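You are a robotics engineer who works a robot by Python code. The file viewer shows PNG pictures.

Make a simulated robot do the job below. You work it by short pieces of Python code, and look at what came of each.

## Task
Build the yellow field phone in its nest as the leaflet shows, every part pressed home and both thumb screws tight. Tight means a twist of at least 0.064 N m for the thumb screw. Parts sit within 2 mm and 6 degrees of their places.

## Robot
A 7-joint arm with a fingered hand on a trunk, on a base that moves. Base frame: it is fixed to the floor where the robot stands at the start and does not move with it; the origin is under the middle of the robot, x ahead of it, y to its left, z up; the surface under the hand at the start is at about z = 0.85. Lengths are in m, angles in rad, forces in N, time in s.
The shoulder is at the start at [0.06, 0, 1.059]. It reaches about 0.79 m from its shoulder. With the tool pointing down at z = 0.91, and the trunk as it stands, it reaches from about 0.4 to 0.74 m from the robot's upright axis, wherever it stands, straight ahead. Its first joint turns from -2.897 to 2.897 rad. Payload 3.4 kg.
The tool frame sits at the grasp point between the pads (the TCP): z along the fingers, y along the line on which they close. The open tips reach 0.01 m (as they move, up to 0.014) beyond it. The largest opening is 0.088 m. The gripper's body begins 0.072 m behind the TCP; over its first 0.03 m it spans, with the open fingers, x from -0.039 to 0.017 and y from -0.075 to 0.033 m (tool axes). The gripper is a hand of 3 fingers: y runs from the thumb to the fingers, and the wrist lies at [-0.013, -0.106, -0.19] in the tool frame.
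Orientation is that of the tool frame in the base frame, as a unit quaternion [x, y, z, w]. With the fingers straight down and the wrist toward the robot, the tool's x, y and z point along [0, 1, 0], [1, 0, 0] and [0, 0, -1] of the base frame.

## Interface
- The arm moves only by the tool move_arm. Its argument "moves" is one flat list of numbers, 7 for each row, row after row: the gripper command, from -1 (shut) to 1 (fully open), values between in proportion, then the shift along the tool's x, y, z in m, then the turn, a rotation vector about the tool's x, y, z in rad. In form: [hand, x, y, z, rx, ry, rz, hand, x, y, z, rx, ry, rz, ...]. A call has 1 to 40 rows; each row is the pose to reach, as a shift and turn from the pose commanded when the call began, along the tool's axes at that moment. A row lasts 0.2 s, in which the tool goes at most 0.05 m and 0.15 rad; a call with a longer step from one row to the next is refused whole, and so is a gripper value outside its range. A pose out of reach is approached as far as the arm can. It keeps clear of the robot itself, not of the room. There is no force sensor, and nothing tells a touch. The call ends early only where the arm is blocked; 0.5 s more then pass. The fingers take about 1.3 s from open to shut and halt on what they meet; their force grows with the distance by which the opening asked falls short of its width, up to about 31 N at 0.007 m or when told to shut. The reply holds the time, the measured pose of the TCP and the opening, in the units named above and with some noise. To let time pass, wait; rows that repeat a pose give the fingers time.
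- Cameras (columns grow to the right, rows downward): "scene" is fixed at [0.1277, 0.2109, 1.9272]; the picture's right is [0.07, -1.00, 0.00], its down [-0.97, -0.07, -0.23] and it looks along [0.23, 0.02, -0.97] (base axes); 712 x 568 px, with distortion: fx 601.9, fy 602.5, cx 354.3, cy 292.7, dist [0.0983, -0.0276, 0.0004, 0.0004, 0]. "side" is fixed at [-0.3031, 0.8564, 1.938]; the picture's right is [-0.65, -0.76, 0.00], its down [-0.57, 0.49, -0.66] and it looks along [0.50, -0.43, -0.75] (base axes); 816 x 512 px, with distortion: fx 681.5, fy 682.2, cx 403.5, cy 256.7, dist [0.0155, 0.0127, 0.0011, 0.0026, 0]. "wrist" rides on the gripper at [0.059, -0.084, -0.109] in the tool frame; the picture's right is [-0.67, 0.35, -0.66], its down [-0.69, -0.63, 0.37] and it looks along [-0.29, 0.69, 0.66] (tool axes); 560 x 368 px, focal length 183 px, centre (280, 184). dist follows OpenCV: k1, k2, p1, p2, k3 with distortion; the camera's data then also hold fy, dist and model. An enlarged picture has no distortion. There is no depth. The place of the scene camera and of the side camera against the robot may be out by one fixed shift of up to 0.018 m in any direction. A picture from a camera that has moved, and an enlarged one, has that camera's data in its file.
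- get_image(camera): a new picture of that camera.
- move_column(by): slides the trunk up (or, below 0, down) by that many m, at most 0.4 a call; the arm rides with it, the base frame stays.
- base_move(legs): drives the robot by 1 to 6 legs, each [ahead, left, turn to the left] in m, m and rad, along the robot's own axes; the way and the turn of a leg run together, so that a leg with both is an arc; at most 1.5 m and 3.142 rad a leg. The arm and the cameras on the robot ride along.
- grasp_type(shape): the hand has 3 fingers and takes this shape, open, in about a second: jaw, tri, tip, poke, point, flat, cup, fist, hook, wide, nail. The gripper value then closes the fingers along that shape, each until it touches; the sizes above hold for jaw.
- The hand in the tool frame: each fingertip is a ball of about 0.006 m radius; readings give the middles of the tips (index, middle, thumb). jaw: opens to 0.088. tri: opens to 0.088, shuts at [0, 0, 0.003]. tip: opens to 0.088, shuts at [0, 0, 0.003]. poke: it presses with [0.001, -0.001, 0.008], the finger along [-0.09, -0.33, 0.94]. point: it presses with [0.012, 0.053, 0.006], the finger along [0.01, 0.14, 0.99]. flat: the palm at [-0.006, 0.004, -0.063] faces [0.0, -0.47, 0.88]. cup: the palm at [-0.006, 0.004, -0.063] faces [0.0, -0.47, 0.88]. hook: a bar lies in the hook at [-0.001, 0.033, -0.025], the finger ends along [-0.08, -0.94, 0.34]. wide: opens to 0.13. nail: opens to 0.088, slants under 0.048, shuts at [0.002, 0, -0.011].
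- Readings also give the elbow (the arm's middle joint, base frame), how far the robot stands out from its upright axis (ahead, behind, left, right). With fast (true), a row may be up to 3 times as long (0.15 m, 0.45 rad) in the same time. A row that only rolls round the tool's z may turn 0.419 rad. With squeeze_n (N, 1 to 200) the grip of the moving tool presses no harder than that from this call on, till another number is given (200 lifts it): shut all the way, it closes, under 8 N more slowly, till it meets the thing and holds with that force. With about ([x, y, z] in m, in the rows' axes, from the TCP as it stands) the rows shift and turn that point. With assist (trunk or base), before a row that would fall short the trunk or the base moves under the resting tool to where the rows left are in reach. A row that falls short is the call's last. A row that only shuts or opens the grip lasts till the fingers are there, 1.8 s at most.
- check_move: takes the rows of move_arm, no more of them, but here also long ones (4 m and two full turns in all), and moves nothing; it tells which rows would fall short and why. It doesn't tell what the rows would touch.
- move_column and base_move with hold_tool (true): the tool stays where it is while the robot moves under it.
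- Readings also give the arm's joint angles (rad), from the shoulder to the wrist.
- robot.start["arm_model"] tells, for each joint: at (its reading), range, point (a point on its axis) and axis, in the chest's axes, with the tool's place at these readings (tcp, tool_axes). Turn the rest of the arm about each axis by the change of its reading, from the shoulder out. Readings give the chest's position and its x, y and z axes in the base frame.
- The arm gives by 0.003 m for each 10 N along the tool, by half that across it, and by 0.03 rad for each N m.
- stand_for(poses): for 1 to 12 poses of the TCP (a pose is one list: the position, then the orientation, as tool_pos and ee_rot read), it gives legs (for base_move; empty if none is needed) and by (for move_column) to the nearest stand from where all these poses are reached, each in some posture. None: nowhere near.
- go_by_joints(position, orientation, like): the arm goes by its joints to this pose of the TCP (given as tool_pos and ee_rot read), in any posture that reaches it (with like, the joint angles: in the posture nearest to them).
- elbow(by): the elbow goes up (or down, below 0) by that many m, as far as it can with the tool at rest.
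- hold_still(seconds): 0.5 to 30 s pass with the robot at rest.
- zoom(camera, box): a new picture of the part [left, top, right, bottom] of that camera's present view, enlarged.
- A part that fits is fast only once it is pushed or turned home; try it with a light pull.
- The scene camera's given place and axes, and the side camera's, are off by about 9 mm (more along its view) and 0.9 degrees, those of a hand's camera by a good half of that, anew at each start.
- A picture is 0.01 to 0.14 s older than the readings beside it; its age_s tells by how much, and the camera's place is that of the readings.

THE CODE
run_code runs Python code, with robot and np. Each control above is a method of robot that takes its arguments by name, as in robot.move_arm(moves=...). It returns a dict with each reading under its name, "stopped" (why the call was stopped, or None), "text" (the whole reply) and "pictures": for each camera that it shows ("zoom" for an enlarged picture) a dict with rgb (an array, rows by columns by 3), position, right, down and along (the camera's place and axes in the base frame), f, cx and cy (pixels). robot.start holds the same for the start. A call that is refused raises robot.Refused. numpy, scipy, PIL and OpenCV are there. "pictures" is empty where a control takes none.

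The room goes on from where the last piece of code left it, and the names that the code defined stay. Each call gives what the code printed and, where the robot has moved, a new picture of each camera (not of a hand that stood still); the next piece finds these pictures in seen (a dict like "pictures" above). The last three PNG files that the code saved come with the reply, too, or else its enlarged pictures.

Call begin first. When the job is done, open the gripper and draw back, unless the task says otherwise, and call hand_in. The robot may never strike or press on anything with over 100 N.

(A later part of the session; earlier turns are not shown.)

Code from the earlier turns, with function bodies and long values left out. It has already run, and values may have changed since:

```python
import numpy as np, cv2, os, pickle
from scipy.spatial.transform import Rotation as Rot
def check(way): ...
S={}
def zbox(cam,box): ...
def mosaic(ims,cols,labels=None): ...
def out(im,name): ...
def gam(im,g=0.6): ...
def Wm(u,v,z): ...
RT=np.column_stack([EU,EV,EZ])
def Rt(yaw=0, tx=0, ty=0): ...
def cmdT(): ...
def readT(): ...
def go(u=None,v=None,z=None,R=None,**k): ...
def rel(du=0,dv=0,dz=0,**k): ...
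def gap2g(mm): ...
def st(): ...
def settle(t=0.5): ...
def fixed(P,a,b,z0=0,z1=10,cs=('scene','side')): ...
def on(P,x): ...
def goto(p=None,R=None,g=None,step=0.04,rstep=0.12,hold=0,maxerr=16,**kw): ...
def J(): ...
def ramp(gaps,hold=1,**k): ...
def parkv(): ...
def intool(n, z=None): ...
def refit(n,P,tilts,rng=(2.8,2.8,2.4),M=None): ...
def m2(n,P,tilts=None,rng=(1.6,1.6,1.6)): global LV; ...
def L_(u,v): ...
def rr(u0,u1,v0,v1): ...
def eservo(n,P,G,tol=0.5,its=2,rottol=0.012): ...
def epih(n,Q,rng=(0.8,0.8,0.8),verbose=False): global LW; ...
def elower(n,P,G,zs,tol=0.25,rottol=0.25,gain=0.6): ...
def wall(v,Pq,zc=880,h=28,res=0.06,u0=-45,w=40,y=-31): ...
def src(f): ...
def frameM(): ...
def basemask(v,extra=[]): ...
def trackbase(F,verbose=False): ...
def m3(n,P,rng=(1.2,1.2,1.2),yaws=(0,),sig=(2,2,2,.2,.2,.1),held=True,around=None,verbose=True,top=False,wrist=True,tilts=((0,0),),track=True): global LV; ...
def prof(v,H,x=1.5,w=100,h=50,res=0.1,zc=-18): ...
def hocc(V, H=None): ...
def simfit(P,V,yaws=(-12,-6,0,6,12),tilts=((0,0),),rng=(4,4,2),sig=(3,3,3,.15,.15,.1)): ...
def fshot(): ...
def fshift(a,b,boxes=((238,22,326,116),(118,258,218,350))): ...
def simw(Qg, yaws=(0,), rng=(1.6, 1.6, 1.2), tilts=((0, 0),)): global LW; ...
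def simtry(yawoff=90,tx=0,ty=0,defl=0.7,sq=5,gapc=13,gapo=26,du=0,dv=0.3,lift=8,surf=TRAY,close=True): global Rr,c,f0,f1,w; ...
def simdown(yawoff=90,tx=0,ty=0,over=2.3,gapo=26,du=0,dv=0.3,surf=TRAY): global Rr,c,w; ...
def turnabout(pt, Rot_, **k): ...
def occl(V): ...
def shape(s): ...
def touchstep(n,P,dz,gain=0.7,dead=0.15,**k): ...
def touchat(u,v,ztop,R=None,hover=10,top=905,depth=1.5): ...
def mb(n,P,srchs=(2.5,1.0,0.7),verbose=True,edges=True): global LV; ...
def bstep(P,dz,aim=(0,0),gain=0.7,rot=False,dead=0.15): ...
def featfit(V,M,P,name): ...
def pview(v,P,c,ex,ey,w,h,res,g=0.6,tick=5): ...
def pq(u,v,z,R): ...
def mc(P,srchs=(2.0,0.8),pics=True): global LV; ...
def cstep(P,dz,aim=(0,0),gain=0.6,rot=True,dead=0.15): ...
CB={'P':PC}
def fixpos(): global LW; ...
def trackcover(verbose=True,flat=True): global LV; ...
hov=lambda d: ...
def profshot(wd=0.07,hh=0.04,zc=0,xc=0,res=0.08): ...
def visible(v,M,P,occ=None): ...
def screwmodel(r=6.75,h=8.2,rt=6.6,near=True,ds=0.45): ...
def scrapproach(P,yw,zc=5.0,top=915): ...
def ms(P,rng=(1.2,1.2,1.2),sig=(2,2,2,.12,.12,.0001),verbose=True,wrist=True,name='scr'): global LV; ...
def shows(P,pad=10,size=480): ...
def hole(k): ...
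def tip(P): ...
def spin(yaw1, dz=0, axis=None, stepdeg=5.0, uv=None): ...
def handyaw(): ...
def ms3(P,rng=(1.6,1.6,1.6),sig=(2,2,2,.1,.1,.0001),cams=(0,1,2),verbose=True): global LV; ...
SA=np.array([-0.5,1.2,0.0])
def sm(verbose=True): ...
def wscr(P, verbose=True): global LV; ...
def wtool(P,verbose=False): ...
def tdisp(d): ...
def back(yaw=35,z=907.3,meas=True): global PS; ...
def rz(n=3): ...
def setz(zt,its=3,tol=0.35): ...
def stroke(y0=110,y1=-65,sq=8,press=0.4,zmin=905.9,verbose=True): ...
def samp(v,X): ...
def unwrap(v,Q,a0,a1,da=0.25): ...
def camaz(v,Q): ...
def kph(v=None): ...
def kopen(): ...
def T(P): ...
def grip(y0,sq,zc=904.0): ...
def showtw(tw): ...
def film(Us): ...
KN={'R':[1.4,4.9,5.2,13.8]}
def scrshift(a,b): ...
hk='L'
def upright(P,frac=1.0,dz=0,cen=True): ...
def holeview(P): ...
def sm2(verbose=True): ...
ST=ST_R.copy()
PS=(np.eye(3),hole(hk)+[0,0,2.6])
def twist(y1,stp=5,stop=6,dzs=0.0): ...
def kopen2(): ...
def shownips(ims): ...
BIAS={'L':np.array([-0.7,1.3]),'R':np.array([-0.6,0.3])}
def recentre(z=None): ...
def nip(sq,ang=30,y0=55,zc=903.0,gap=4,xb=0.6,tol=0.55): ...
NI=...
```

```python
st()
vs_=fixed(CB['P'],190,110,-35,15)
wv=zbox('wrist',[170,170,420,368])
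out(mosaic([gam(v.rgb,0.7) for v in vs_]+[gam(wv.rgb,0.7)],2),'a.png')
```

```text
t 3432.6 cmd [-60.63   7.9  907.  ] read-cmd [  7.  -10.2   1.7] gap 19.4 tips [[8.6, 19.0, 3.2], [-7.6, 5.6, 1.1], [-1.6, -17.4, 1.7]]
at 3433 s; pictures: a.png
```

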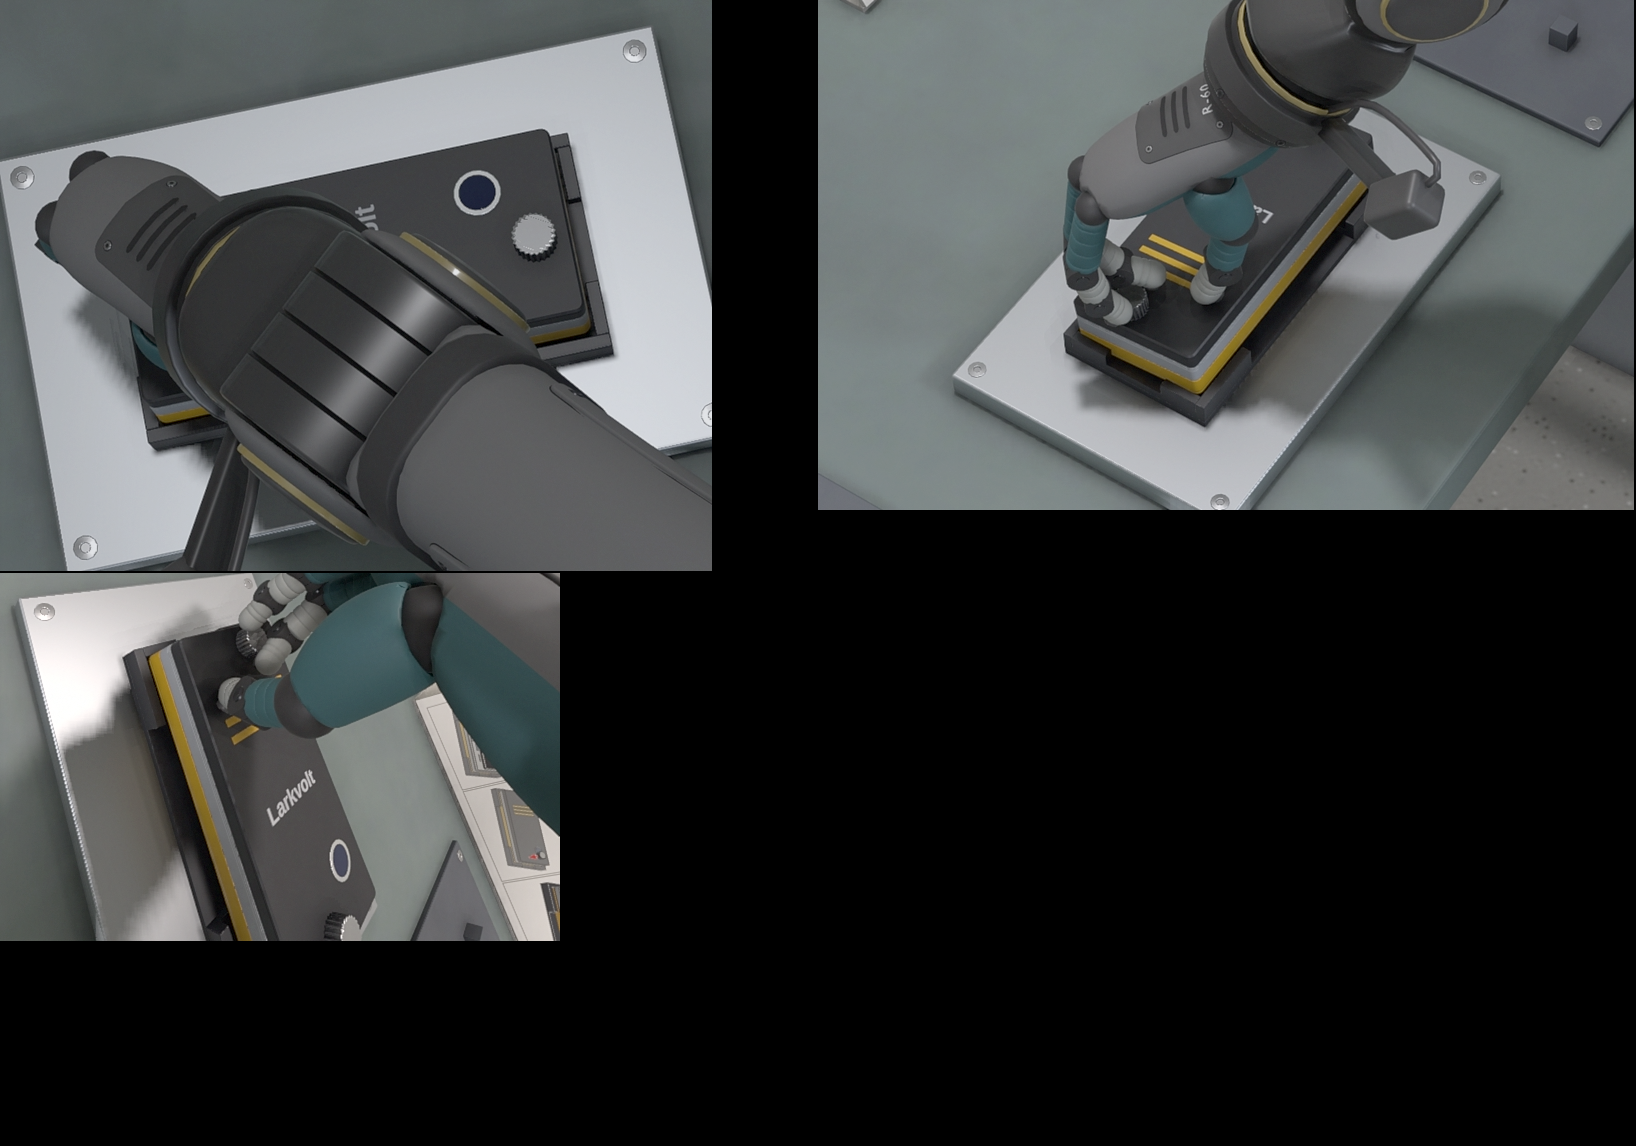

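```python
for i in range(9):
    rel(du=0.57*3,dv=-0.82*3,step=0.0015,maxerr=30); settle(); st()
    e=readT()[1]-cmdT()[1]; mid=S['r']['fingertips'][1][1]*1000
    if np.linalg.norm(e[:2])<2.0 and mid>15: break
vs_=fixed(CB['P'],190,110,-35,15)
wv=zbox('wrist',[170,170,420,368])
out(mosaic([gam(v.rgb,0.7) for v in vs_]+[gam(wv.rgb,0.7)],3),'a.png')
```

```text
t 3434.5 cmd [-58.92   5.44 907.  ] read-cmd [ 5.6 -8.   1.7] gap 19.1 tips [[7.1, 19.9, 4.3], [-7.6, 5.6, 1.1], [1.2, -17.7, 3.1]]
t 3436.1 cmd [-57.21   2.98 907.  ] read-cmd [ 3.2 -7.1  2.7] gap 22.9 tips [[8.1, 18.7, 2.9], [-7.5, 6.3, 1.2], [2.2, -22.1, 1.9]]
t 3437.7 cmd [-55.5    0.52 907.  ] read-cmd [ 2.8 -7.3  3.2] gap 17.6 tips [[8.0, 19.8, 3.8], [-9.0, 7.8, 0.9], [-0.7, -16.7, 2.4]]
t 3439.3 cmd [-53.79  -1.94 907.  ] read-cmd [ 1.3 -6.6  3.2] gap 20.5 tips [[8.1, 19.9, 4.5], [-8.8, 8.9, 0.9], [0.2, -18.1, 2.9]]
t 3440.7 cmd [-52.08  -4.4  907.  ] read-cmd [ 1.3 -3.2  3.4] gap 20.5 tips [[8.5, 20.4, 3.9], [-8.2, 9.0, 2.0], [0.5, -18.2, 3.1]]
t 3442.1 cmd [-50.37  -6.86 907.  ] read-cmd [ 0.6 -3.4  2.5] gap 21.1 tips [[8.4, 21.9, 4.3], [-8.1, 11.2, 1.6], [0.5, -18.2, 3.1]]
t 3443.2 cmd [-48.66  -9.32 907.  ] read-cmd [-0.7 -2.6  1.8] gap 21.5 tips [[7.9, 23.1, 3.9], [-8.2, 11.7, 1.6], [0.5, -18.2, 3.1]]
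t 3444.8 cmd [-46.95 -11.78 907.  ] read-cmd [ 5.2 -5.9  2.3] gap 23.0 tips [[6.3, 17.0, 5.1], [-5.0, 21.0, 3.8], [0.5, -18.2, 3.1]]
t 3446.4 cmd [-45.24 -14.24 907.  ] read-cmd [ 0.7 -2.9  2.3] gap 23.8 tips [[7.6, 19.1, 3.3], [-6.5, 17.5, 2.9], [0.5, -18.2, 3.1]]
at 3446 s; pictures: scene, wrist, side
```

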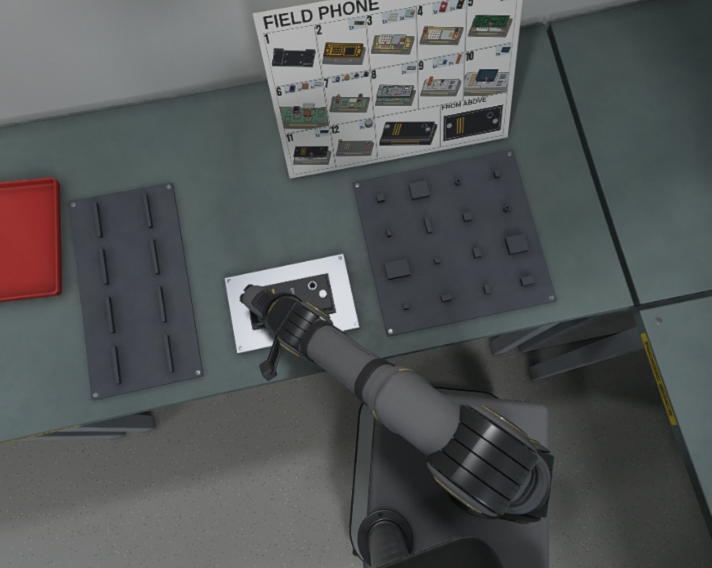

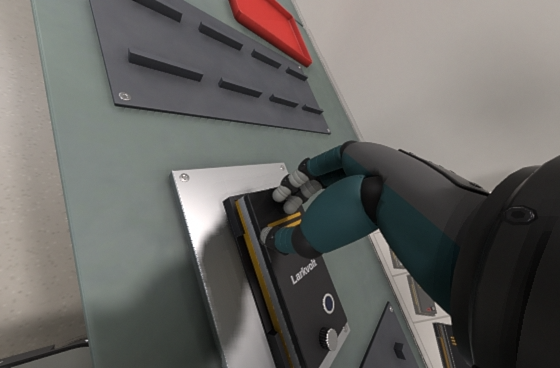

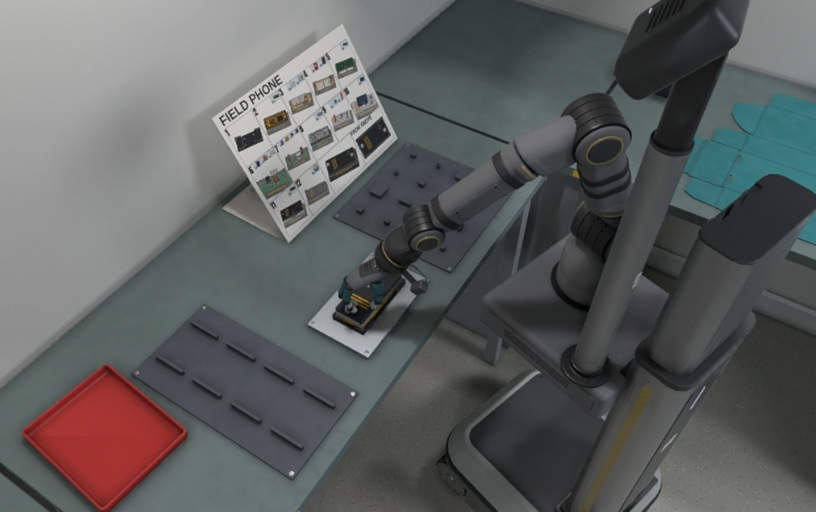

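```python
rel(du=0.57*5,dv=-0.82*5,step=0.0015); settle(); st()
go(z=925,step=0.003); go(z=960,step=0.01); go(150,-20,985,step=0.02); settle(); st(); J()
Pq=trackcover(flat=True); print(Pq[1], np.degrees(Pq[0][:2,2]))
vs_=fixed(CB['P'],190,110,-35,15)
out(mosaic([gam(v.rgb,0.7) for v in vs_],2),'d.png')
```

```text
t 3448.1 cmd [-42.39 -18.34 907.  ] read-cmd [ 1.9 -3.   0.6] gap 22.9 tips [[7.7, 17.4, 4.0], [-6.5, 17.5, 2.9], [0.5, -18.2, 3.1]]
t 3454.1 cmd [150. -20. 985.] read-cmd [ 1.9 -1.3  1. ] gap 22.9 tips [[7.7, 17.4, 4.0], [-6.5, 17.5, 2.9], [0.5, -18.2, 3.1]]
joints [-1.34, -0.421, -0.757, 2.365, -0.154, 0.475, -0.25]
cover (-0.43 0.56 887.91 | -0.09 0.08 yaw 0.05) ['scene 11/11 0.02', 'side 11/11 0.02'] sd [0.03 0.03 0.05] [0.15 0.1  0.04]
[ -0.4324   0.561  887.9122] [0.0786 0.0897]
at 3454 s; pictures: scene, wrist, side, d.png
```

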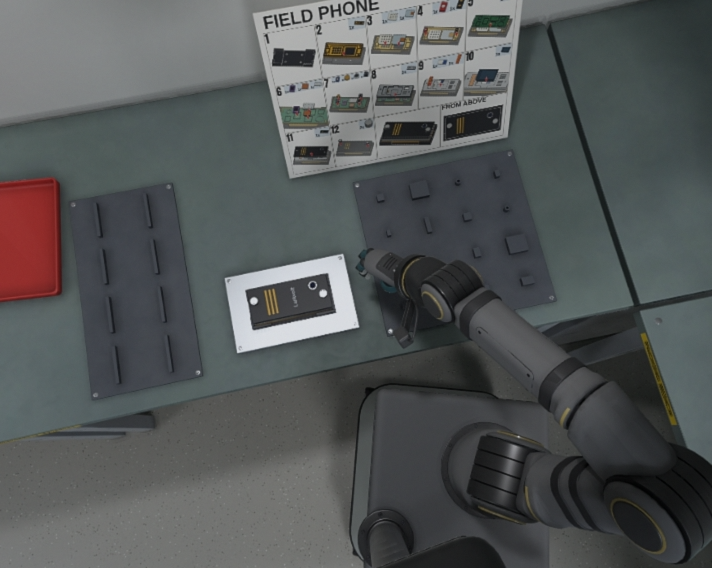

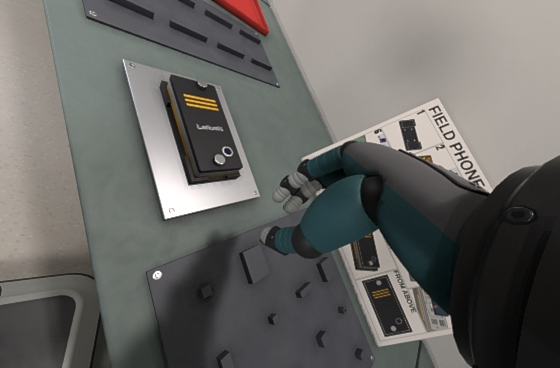

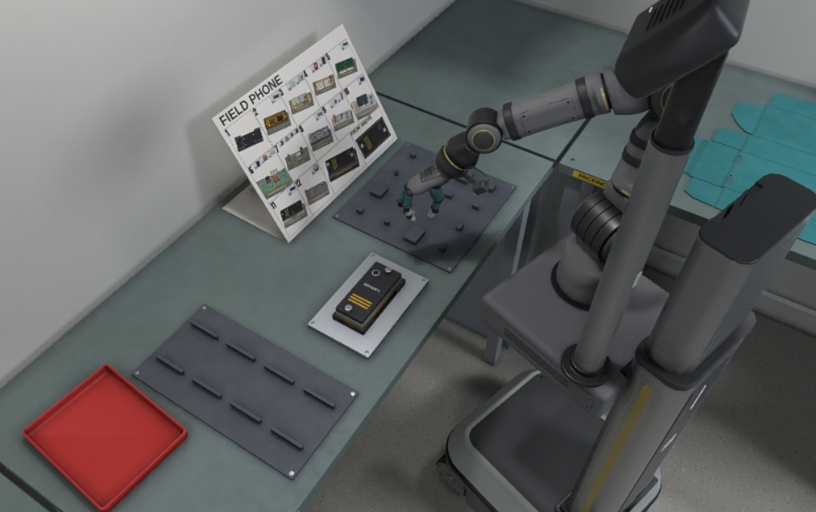

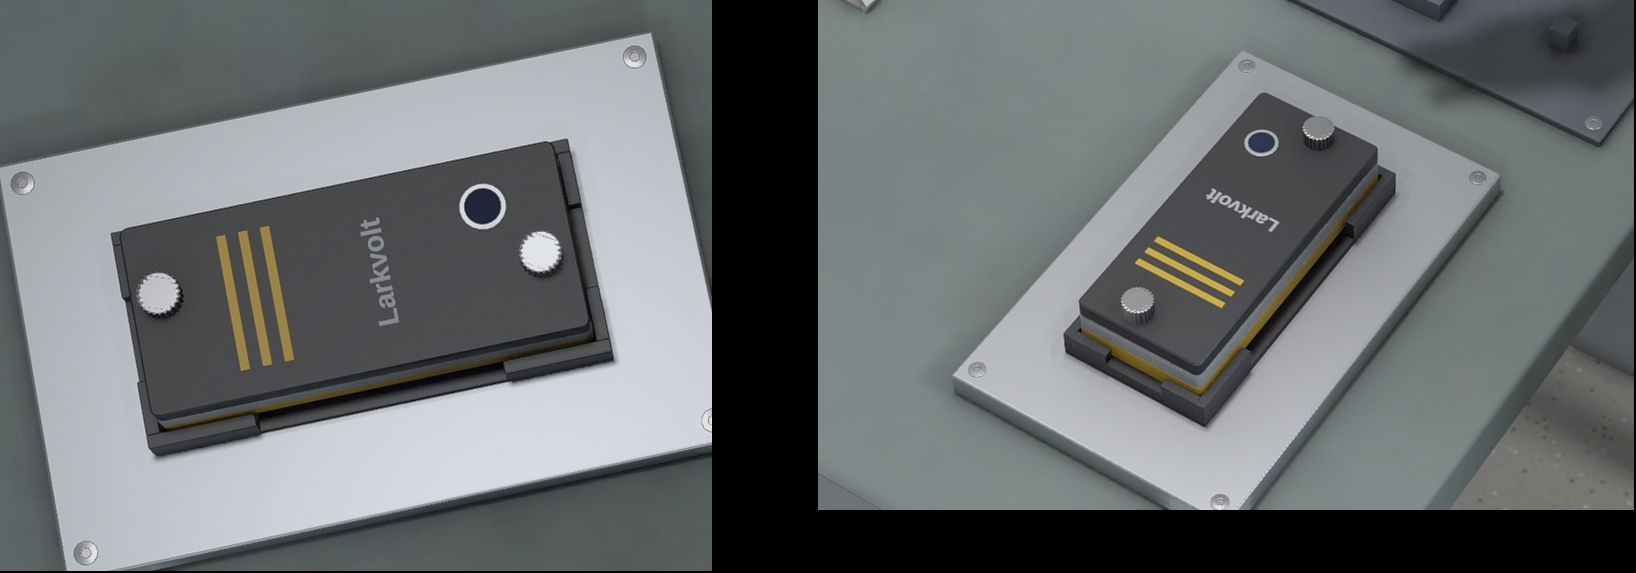

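```python
def tipsmm(): return np.array(S['r']['fingertips'])*1000
def okgrip(tp): return tp[0,1]>4.5 and tp[1,1]>4.5 and tp[2,1]<-6.3 and abs(tp[2,0])<3.5
def nip(sq,ang=30,y0=75,zc=903.0,gap=0,xb=0.3,tol=0.55):
    if abs(S['yaw']-y0)>0.1: spin(y0,stepdeg=8,axis=hole(hk))
    recentre(906.0); tg=ST+[xb,0,0]; ramp([21],hold=1,squeeze_n=sq); go(z=zc+1.5,step=0.001); settle()
    for i in range(5):
        t=wtool(PS); d=tdisp(t-tg)
        if np.linalg.norm(d)<tol or i==4: break
        d=d*min(1,2/np.linalg.norm(d))*0.55; rel(du=d[0],dv=d[1],step=0.002); settle()
    C=cmdT(); ax=on(C,SA)*[1,1,0]+np.r_[tdisp([xb,0]),0]
    ramp([17],hold=2,squeeze_n=sq); go(z=zc,step=0.001)
    goto(g=gap2g(gap),hold=5,squeeze_n=sq); z0=readT()[1][2]; a=fshot(); tp0=tipsmm(); done=0
    while okgrip(tipsmm()) and done<ang-0.1:
        done=min(ang,done+(20 if done==0 else 10)); spin(y0-done,stepdeg=3,axis=ax)
    z1=readT()[1][2]; b=fshot(); tp=tipsmm()
    if okgrip(tp): ramp([14,19],hold=2); go(z=909,step=0.002)
    else: print('  finger past the head: easing and lifting first'); goto(hold=4,squeeze_n=1); go(z=916,step=0.002); ramp([14],hold=2)
    ramp([24],hold=2,squeeze_n=8); recentre(); spin(35,stepdeg=8,axis=hole(hk)); go(z=908,step=0.002); settle(); k=kopen2(); dk=(KN[hk][-1]-k+3)%15-3; KN[hk].append(k)
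    print('sq',sq,'turned',done,'in tool',t.round(1),'z %.1f->%.1f'%(z0,z1),'tips',tp0.round(1).tolist(),'->',tp.round(1).tolist(),'knurl',k,'adv(mod 15) %.1f'%dk); return [a,b]
def visit(k):
    global hk,PS
    hk=k; h=hole(k); go(h[0],h[1],950,Rt(35),step=0.02); S['yaw']=handyaw(); recentre(920); settle(); PS=(np.eye(3),h+[0,0,0.1])
    e=readT()[1]-cmdT()[1]; print('read-cmd',e.round(1)); go(z=913,step=0.003); settle(); t=wtool(PS); print('in tool',t.round(1))
    if np.linalg.norm((t-ST)[:2])<4: go(z=908,step=0.002); settle()
    PS=ms3(PS,rng=(1.0,1.0,1.0),sig=(1,1,1,.05,.05,.0001),cams=(1,2)); print('  head above cover %.2f'%(PS[1][2]-hole(hk)[2])); k_=kopen2(); print('knurl',k_,'earlier',KN[k]); KN[k].append(k_)
visit('L'); J(); shows(PS)
```

```text
read-cmd [ 1.3 -3.2  2. ]
in tool [-0.1  2.2 18.7]
scr (-60.43 6.80 894.79 | -0.05 -0.78 yaw 0.00) ['side 122/166 0.09', 'wrist 87/163 0.13'] sd [0.06 0.09 0.09]
  in tool [-1.56  3.26 15.14] axis [0.4 0.5] tip-hole [ 0.13  0.24 -5.92] hand-cmd [ 0.7 -2.8  1.9] n 9
  head above cover -0.12
knurl 9.8 earlier [12.6, 8.0, 6.4, 4.9, 4.4, 1.4, 14.2, 5.3, 5.5, 4.6, 4.6, 4.2, 4.5, 4.5, 14.4]
joints [-1.482, 0.335, -0.483, 1.977, 0.215, 0.23, -0.023]
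at 3464 s; pictures: scene, wrist, side, a.png
```

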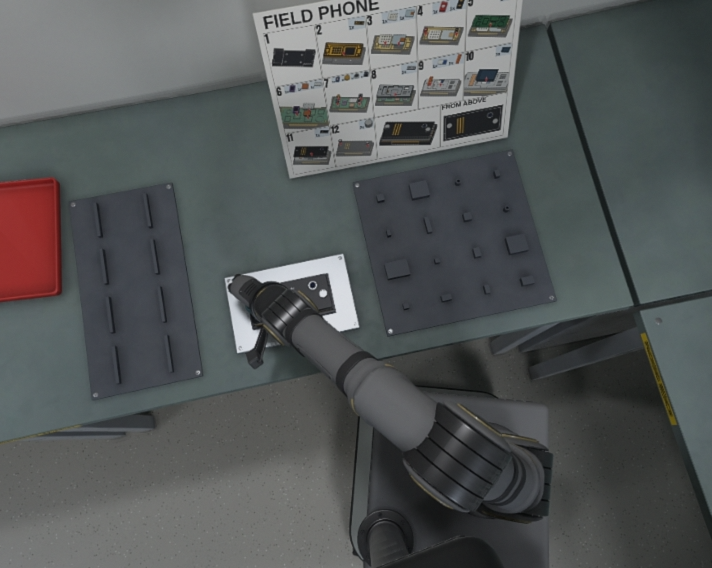

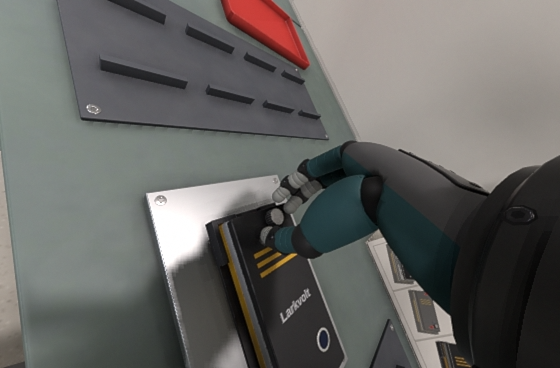

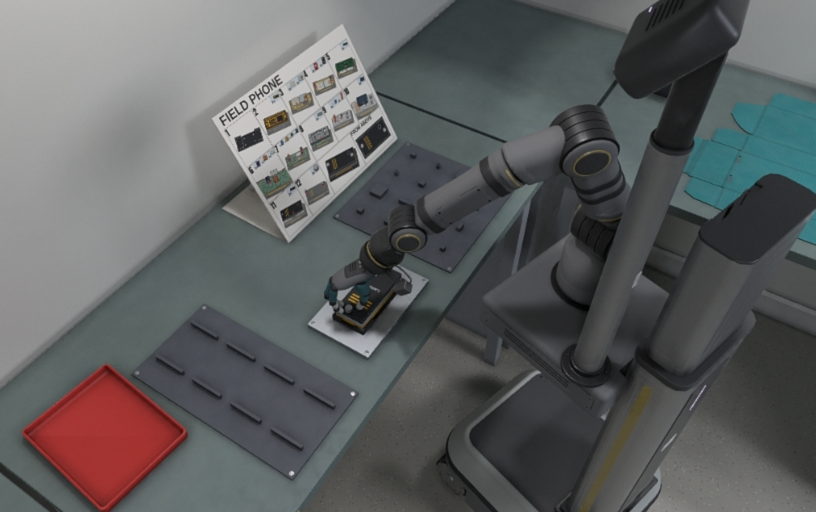

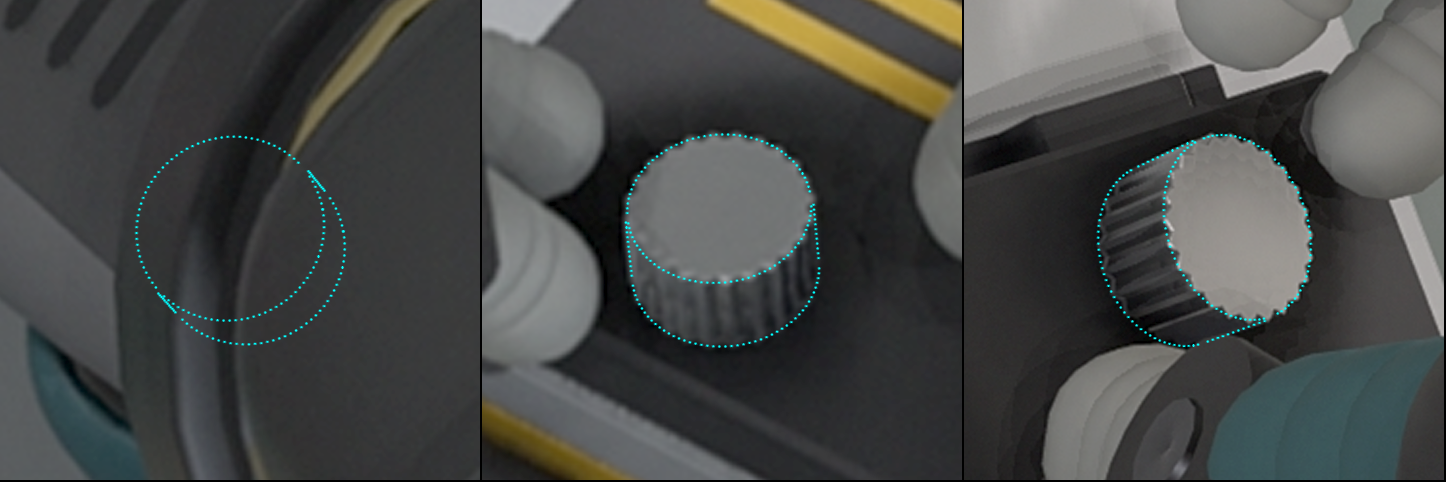

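```python
NI=[]
for sq_,g_ in ((12,0),(12,0)): NI+=nip(sq_,ang=37,y0=80,zc=902.8,gap=g_)
out(mosaic([cv2.resize(gam(v.rgb[110:330,60:270],0.6),None,fx=1.2,fy=1.2,interpolation=cv2.INTER_CUBIC) for v in NI],4),'e.png'); st(); trackcover()
```

```text
finger past the head: easing and lifting first
sq 12 turned 37 in tool [-0.3  1.  11.3] z 905.8->904.3 tips [[6.3, 8.9, 2.2], [-8.7, 9.1, 2.8], [0.1, -9.8, 1.6]] -> [[6.4, 6.6, 2.4], [-7.3, 8.1, 3.5], [9.3, -2.3, 0.1]] knurl 9.1 adv(mod 15) 0.7
  finger past the head: easing and lifting first
sq 12 turned 37 in tool [ 0.1  1.3 11.2] z 906.3->904.1 tips [[6.6, 7.1, 3.5], [-7.9, 7.4, 2.8], [0.2, -9.9, 1.5]] -> [[6.9, 5.1, 3.0], [-8.1, 7.8, 3.2], [8.5, -2.9, -0.2]] knurl 9.4 adv(mod 15) -0.3
t 3525.0 cmd [-60.51   6.04 908.  ] read-cmd [ 0.5 -2.5  0.6] gap 24.9 tips [[6.7, 18.5, 2.9], [-7.1, 17.8, 2.9], [-0.6, -18.2, 2.2]]
cover (-0.25 -0.03 887.89 | 0.01 0.08 yaw -0.05) ['scene 1/1 0.02', 'side 8/8 0.02'] sd [0.08 0.07 0.13] [0.18 0.15 0.07]
at 3525 s; pictures: scene, wrist, side, e.png
```

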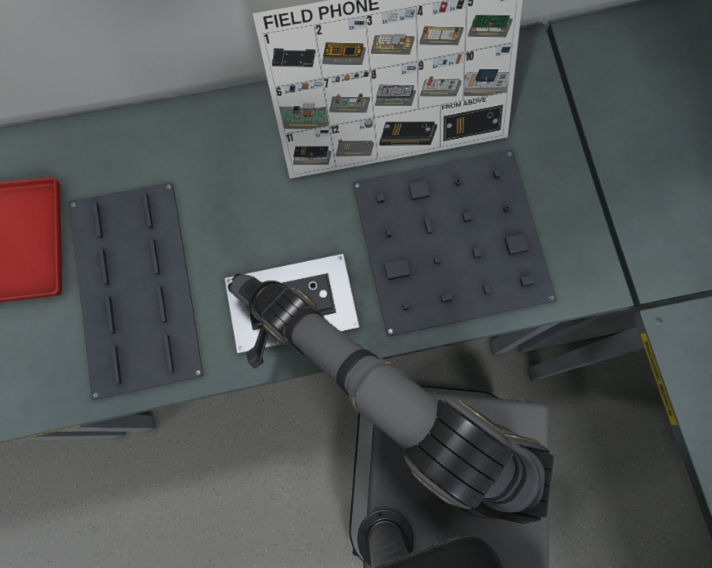

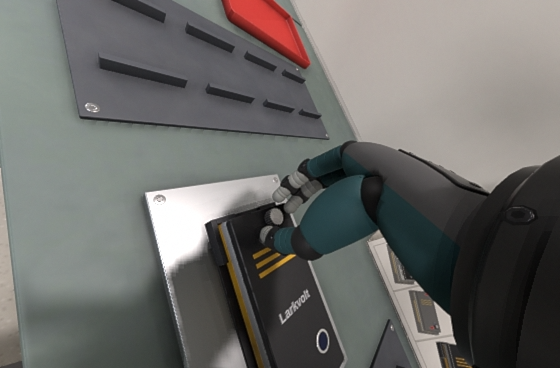

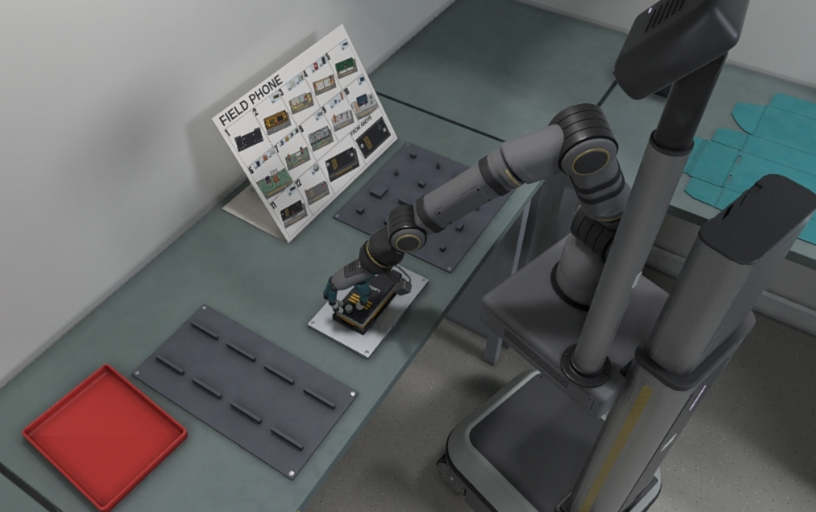

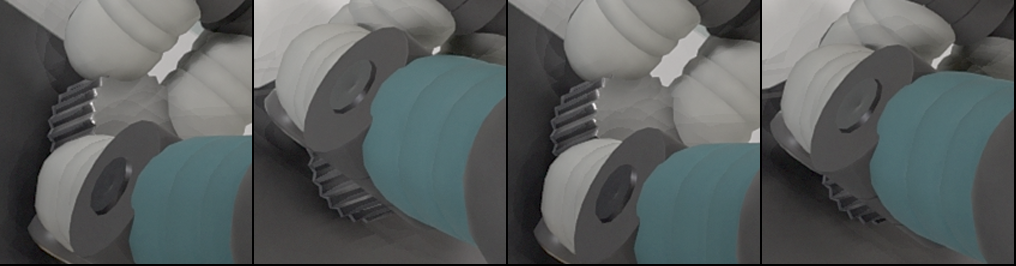

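```python
h=hole('L'); print(check([(Wm(h[0],h[1],904),Rt(y)) for y in range(35,-121,-12)]))
go(z=950,step=0.01); BIAS['R']=np.array([-0.6,0.3]); visit('R')
NI=nip(12,ang=37,y0=110,zc=901.8,gap=2)
out(mosaic([cv2.resize(gam(v.rgb[110:368,50:290],0.6),None,fx=2,fy=2,interpolation=cv2.INTER_CUBIC) for v in NI],4),'f.png'); st(); trackcover()
```

```text
every row is in reach
fingertips at the last pose, as now bent (base frame): [[0.354, 0.388, 0.902], [0.34, 0.388, 0.902], [0.348, 0.424, 0.903]]
read-cmd [ 1.9 -2.2  0.4]
in tool [ 0.1  3.3 19.1]
scr (58.63 -5.95 894.98 | -0.35 -0.75 yaw 0.00) ['side 110/166 0.08', 'wrist 87/163 0.12'] sd [0.06 0.08 0.08]
  in tool [-1.4   3.72 14.67] axis [0.2 0.5] tip-hole [ 0.01  0.04 -5.71] hand-cmd [ 1.2 -2.8  1.7] n 10
  head above cover 0.09
knurl 13.3 earlier [1.4, 4.9, 5.2, 13.8]
  finger past the head: easing and lifting first
sq 12 turned 37 in tool [ 0.6  0.2 10.1] z 904.4->903.5 tips [[7.8, 9.1, 2.8], [-8.0, 9.4, 3.3], [0.0, -8.9, 2.2]] -> [[7.3, 6.2, 1.8], [-8.5, 10.5, 3.1], [7.0, -2.7, 0.1]] knurl 12.0 adv(mod 15) 1.3
t 3569.8 cmd [ 58.68  -6.69 908.  ] read-cmd [ 1.5 -2.5  0.3] gap 24.3 tips [[6.9, 17.9, 2.8], [-6.8, 18.2, 3.0], [0.0, -19.3, 1.6]]
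cover (-0.21 0.56 887.91 | -0.10 0.09 yaw 0.05) ['scene 10/10 0.02', 'side 10/10 0.02'] sd [0.03 0.03 0.06] [0.15 0.13 0.05]
at 3570 s; pictures: scene, wrist, side, f.png
```

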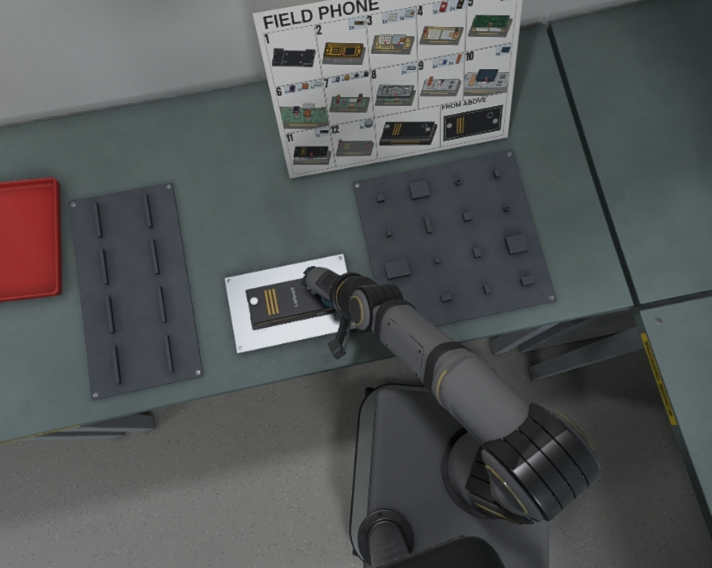

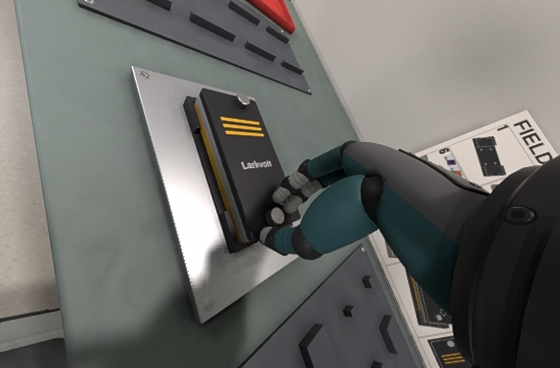

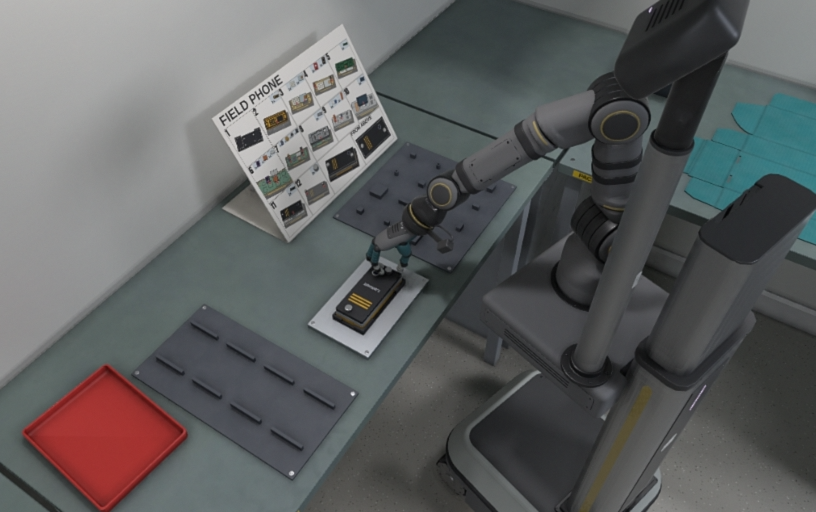

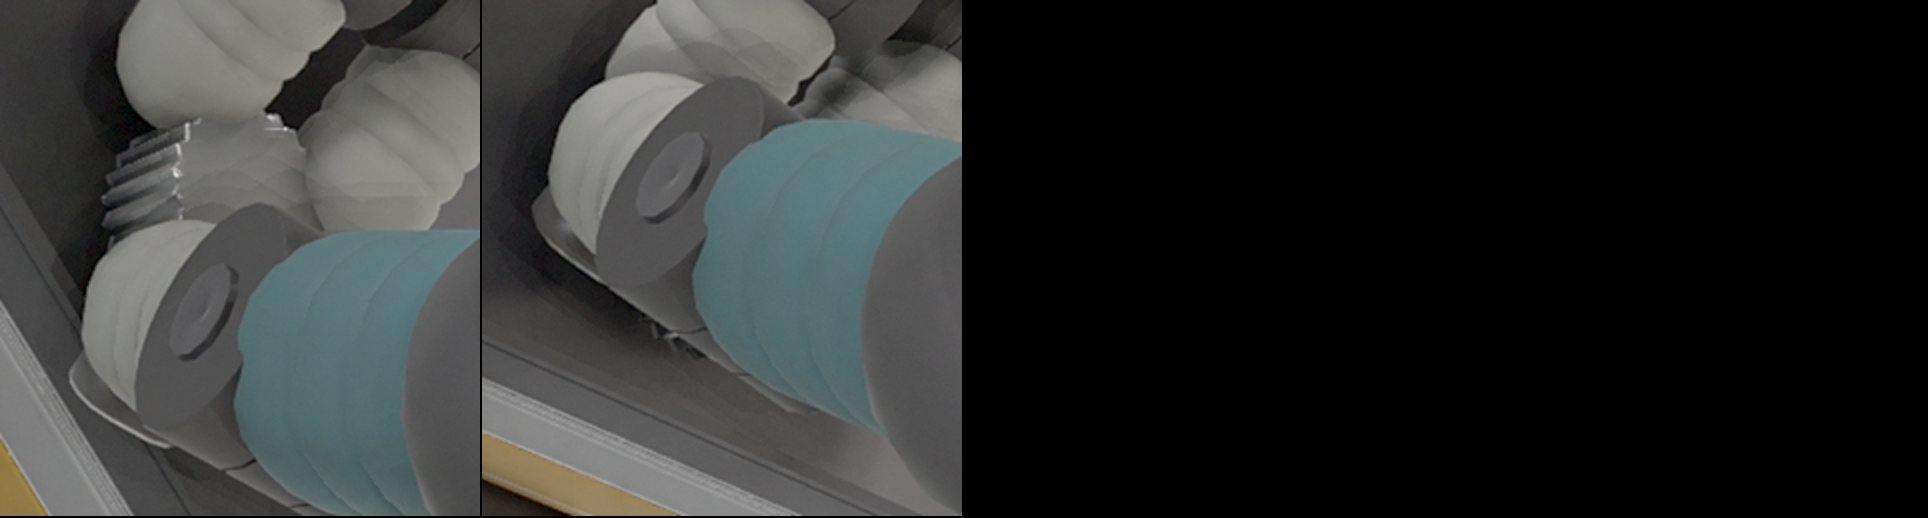

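```python
def centre_open(y0,z=913,tg=None,tol=0.5):
    tg=ST if tg is None else tg
    if abs(S['yaw']-y0)>0.1: spin(y0,stepdeg=8,axis=hole(hk))
    recentre(z+2); go(z=z,step=0.001); settle()
    for i in range(6):
        t=wtool(PS); d=tdisp(t-tg)
        if np.linalg.norm(d)<tol or i==5: break
        d=d*min(1,2/np.linalg.norm(d))*0.55; rel(du=d[0],dv=d[1],step=0.002); settle()
    return t
t=centre_open(95,z=915); print(t.round(2)); st()
ramp([12,4],hold=2,squeeze_n=12); goto(g=-1,hold=6,squeeze_n=12); st(); print(tipsmm().round(1))
a=fshot(); vs_=fixed(PS,40,40,-6,30)
out(mosaic([gam(a.rgb,0.6)]+[gam(v.rgb,0.6) for v in vs_],3),'g.png')
```

```text
[-0.35  1.49 21.52]
t 3577.5 cmd [ 58.55  -4.33 915.  ] read-cmd [ 0.8 -1.7  1.5] gap 24.3 tips [[6.9, 17.9, 2.8], [-6.8, 18.2, 3.0], [0.0, -19.3, 1.6]]
t 3581.8 cmd [ 58.55  -4.33 915.  ] read-cmd [ 0.8 -1.8  1.5] gap 0.0 tips [[6.5, 2.9, 2.8], [-7.9, 0.4, 2.9], [0.4, -0.8, 1.1]]
[[ 6.5  2.9  2.8]
 [-7.9  0.4  2.9]
 [ 0.4 -0.8  1.1]]
at 3582 s; pictures: scene, wrist, side
```

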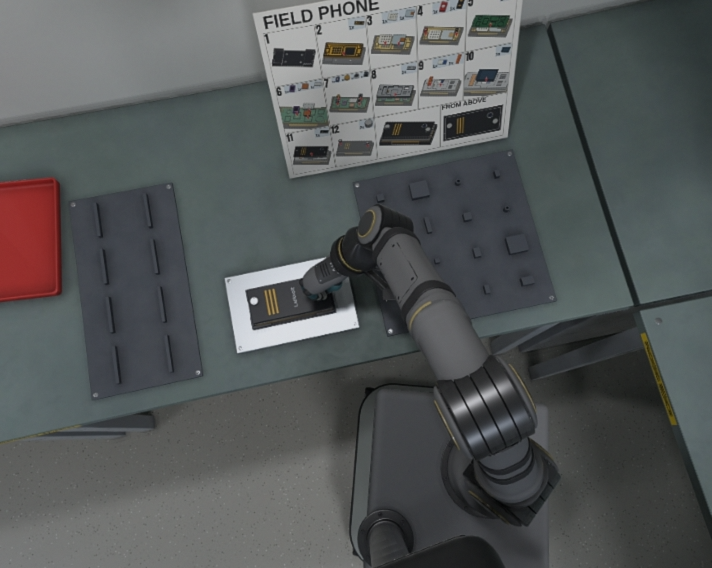

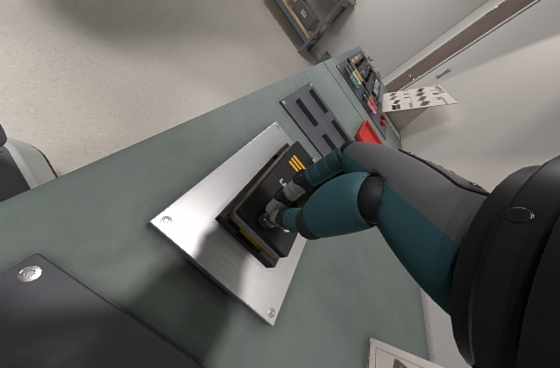

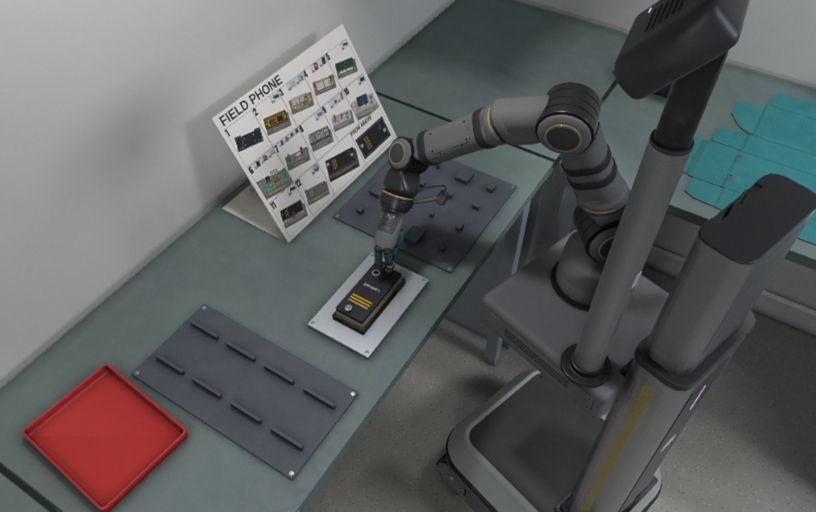

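```python
go(z=960,step=0.01); goto(g=1,hold=1,squeeze_n=30); spin(35,stepdeg=8); go(58,-30,985,step=0.02); settle()
shape('point'); settle(); st()
def Rcue(yaw,pitch): return Rt(yaw)@Rot.from_rotvec([-np.radians(pitch),0,0]).as_matrix()
TIPC=tipsmm()[0]; print(TIPC)
def cuepose(c,yaw,pitch):
    R=Rcue(yaw,pitch); return np.array(c,float)-(RT.T@R)@TIPC,R
h=hole('R')
for yw in (0,20,35,50):
    t,R=cuepose(h+[0,0,60],yw,20); t2,_=cuepose(h+[0,0,5],yw,20); print(yw,t.round(1),check([(Wm(*t),R),(Wm(*t2),R)]))
H=cmdT(); Pt=(np.eye(3),on(H,[0,10,-20])); vs_=fixed(Pt,130,130,-50,60)
out(mosaic([gam(v.rgb,0.7) for v in vs_],2),'g.png')
```

```text
t 3595.2 cmd [ 58. -30. 985.] read-cmd [ 1.1 -1.6  1.7] gap 80.7 tips [[11.3, 52.7, 0.4], [-7.8, -5.5, -48.6], [15.0, 25.5, -23.4]]
[11.3 52.7  0.4]
0 [ 70.  -55.  937.3] would fall short: row 1, 2 (row 1: joint 4 at its end (1 is at the shoulder); short by 0.018 m and 0.209 rad; the last pose is in reach with the trunk moved by -0.1 m; with assist the robot looks for a place from which the rows are in reach)
fingertips at the last pose, as now bent (base frame): [[0.371, 0.288, 0.902], [0.307, 0.25, 0.927], [0.338, 0.283, 0.914]]
20 [ 86.3 -48.1 937.3] would fall short: row 1, 2 (row 1: joint 4 at its end (1 is at the shoulder); short by 0.026 m and 0.192 rad; the last pose is in reach with the trunk moved by -0.2 m; with assist the robot looks for a place from which the rows are in reach)
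fingertips at the last pose, as now bent (base frame): [[0.371, 0.289, 0.902], [0.325, 0.23, 0.927], [0.342, 0.272, 0.914]]
35 [ 96.5 -39.5 937.3] would fall short: row 1, 2 (row 1: joint 4 at its end (1 is at the shoulder); short by 0.026 m and 0.14 rad; the last pose is in reach with the trunk moved by -0.15 m; with assist the robot looks for a place from which the rows are in reach)
fingertips at the last pose, as now bent (base frame): [[0.371, 0.289, 0.902], [0.341, 0.22, 0.927], [0.347, 0.265, 0.914]]
50 [104.  -28.6 937.3] would fall short: row 1, 2 (row 1: joint 4 at its end (1 is at the shoulder); short by 0.013 m and 0.087 rad; the last pose is in reach with the trunk moved by -0.1 m; with assist the robot looks for a place from which the rows are in reach)
fingertips at the last pose, as now bent (base frame): [[0.371, 0.289, 0.902], [0.36, 0.215, 0.927], [0.354, 0.26, 0.914]]
at 3595 s; pictures: scene, wrist, side, g.png
```

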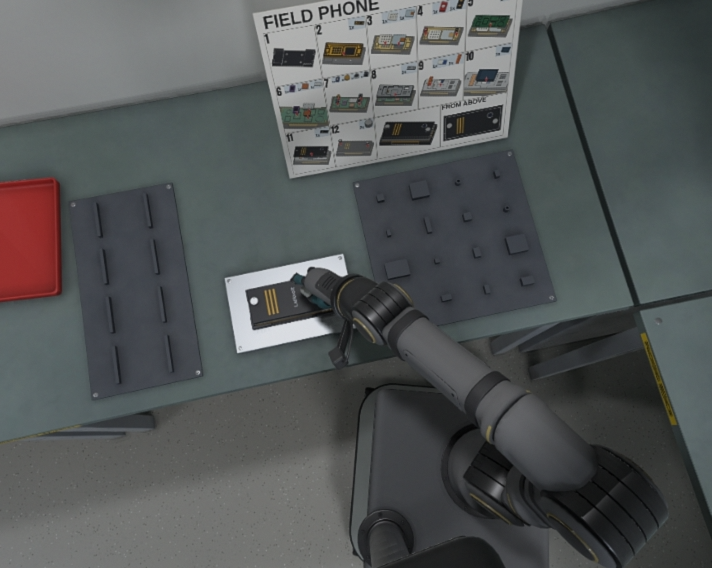

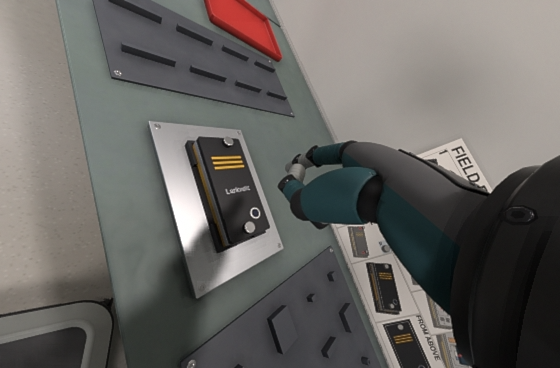

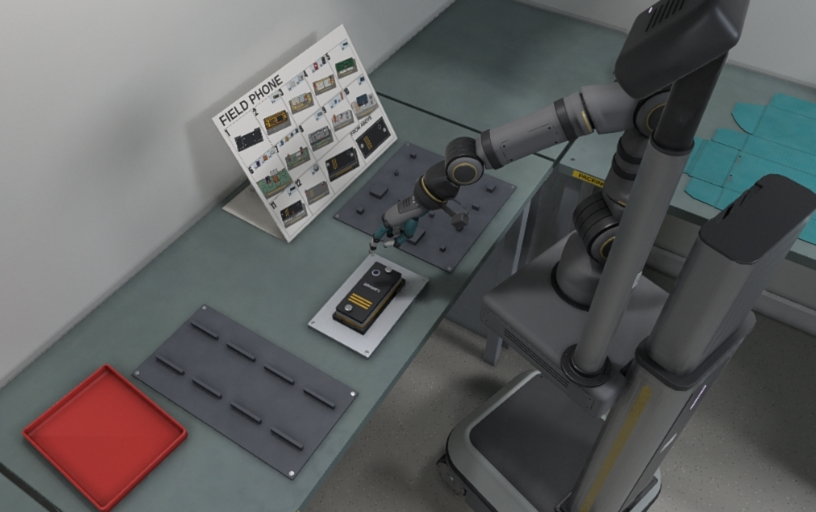

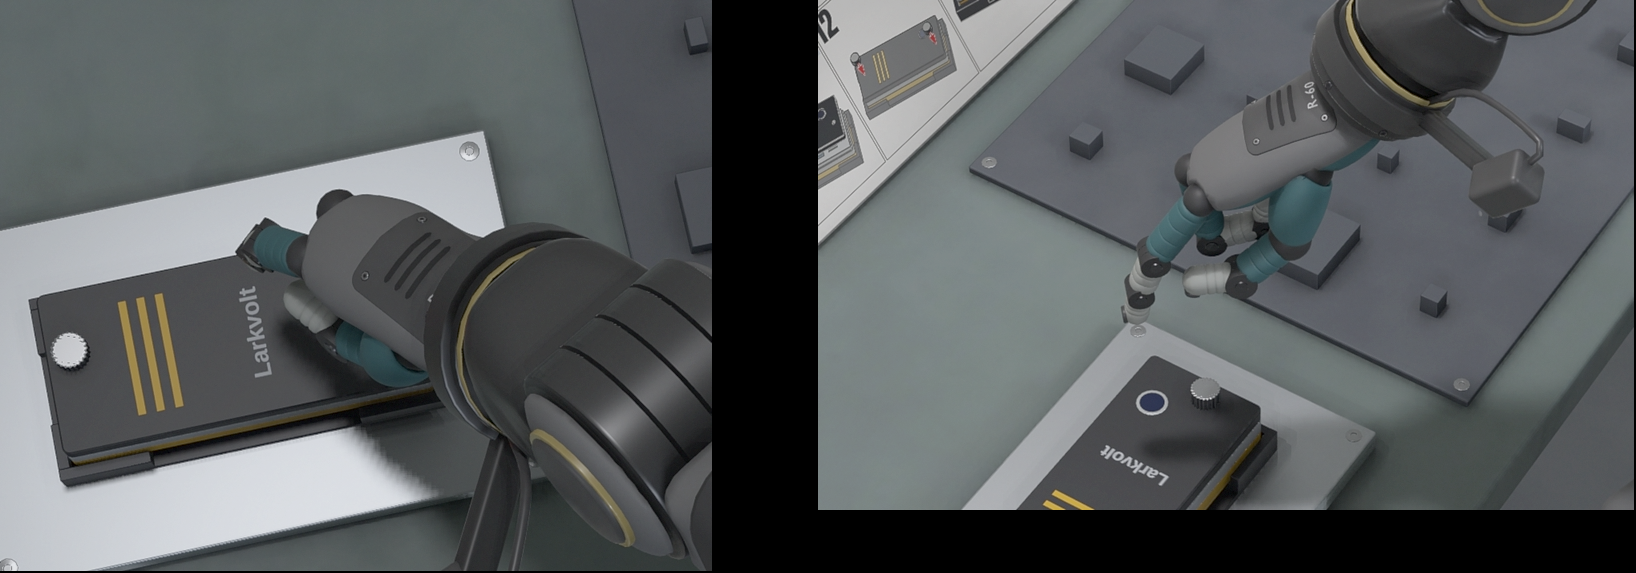

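```python
TIPC=np.array([11.8,52.5,0.2])
for k,yws in (('R',(70,90)),('L',(-20,-45,-70))):
    h=hole(k)
    for yw in yws:
        t,R=cuepose(h+[0,0,60],yw,15); t2,_=cuepose(h+[0,0,0],yw,15); print(k,yw,t.round(1),check([(Wm(*t),R),(Wm(*t2),R)]))
```

```text
R 70 [110.5 -11.6 941.5] every row is in reach
fingertips at the last pose, as now bent (base frame): [[0.372, 0.289, 0.896], [0.386, 0.219, 0.927], [0.366, 0.257, 0.912]]
R 90 [109.5   6.5 941.5] every row is in reach
fingertips at the last pose, as now bent (base frame): [[0.371, 0.289, 0.896], [0.409, 0.228, 0.927], [0.377, 0.257, 0.912]]
L -20 [-66.5 -45.2 941.5] every row is in reach
fingertips at the last pose, as now bent (base frame): [[0.349, 0.405, 0.896], [0.278, 0.39, 0.927], [0.317, 0.411, 0.912]]
L -45 [-87.8 -37.7 941.5] every row is in reach
fingertips at the last pose, as now bent (base frame): [[0.348, 0.405, 0.896], [0.278, 0.422, 0.927], [0.322, 0.424, 0.912]]
L -70 [-103.9  -21.9  941.5] every row is in reach
fingertips at the last pose, as now bent (base frame): [[0.348, 0.405, 0.896], [0.291, 0.45, 0.927], [0.332, 0.433, 0.912]]
at 3595 s; pictures: scene, wrist, side
```

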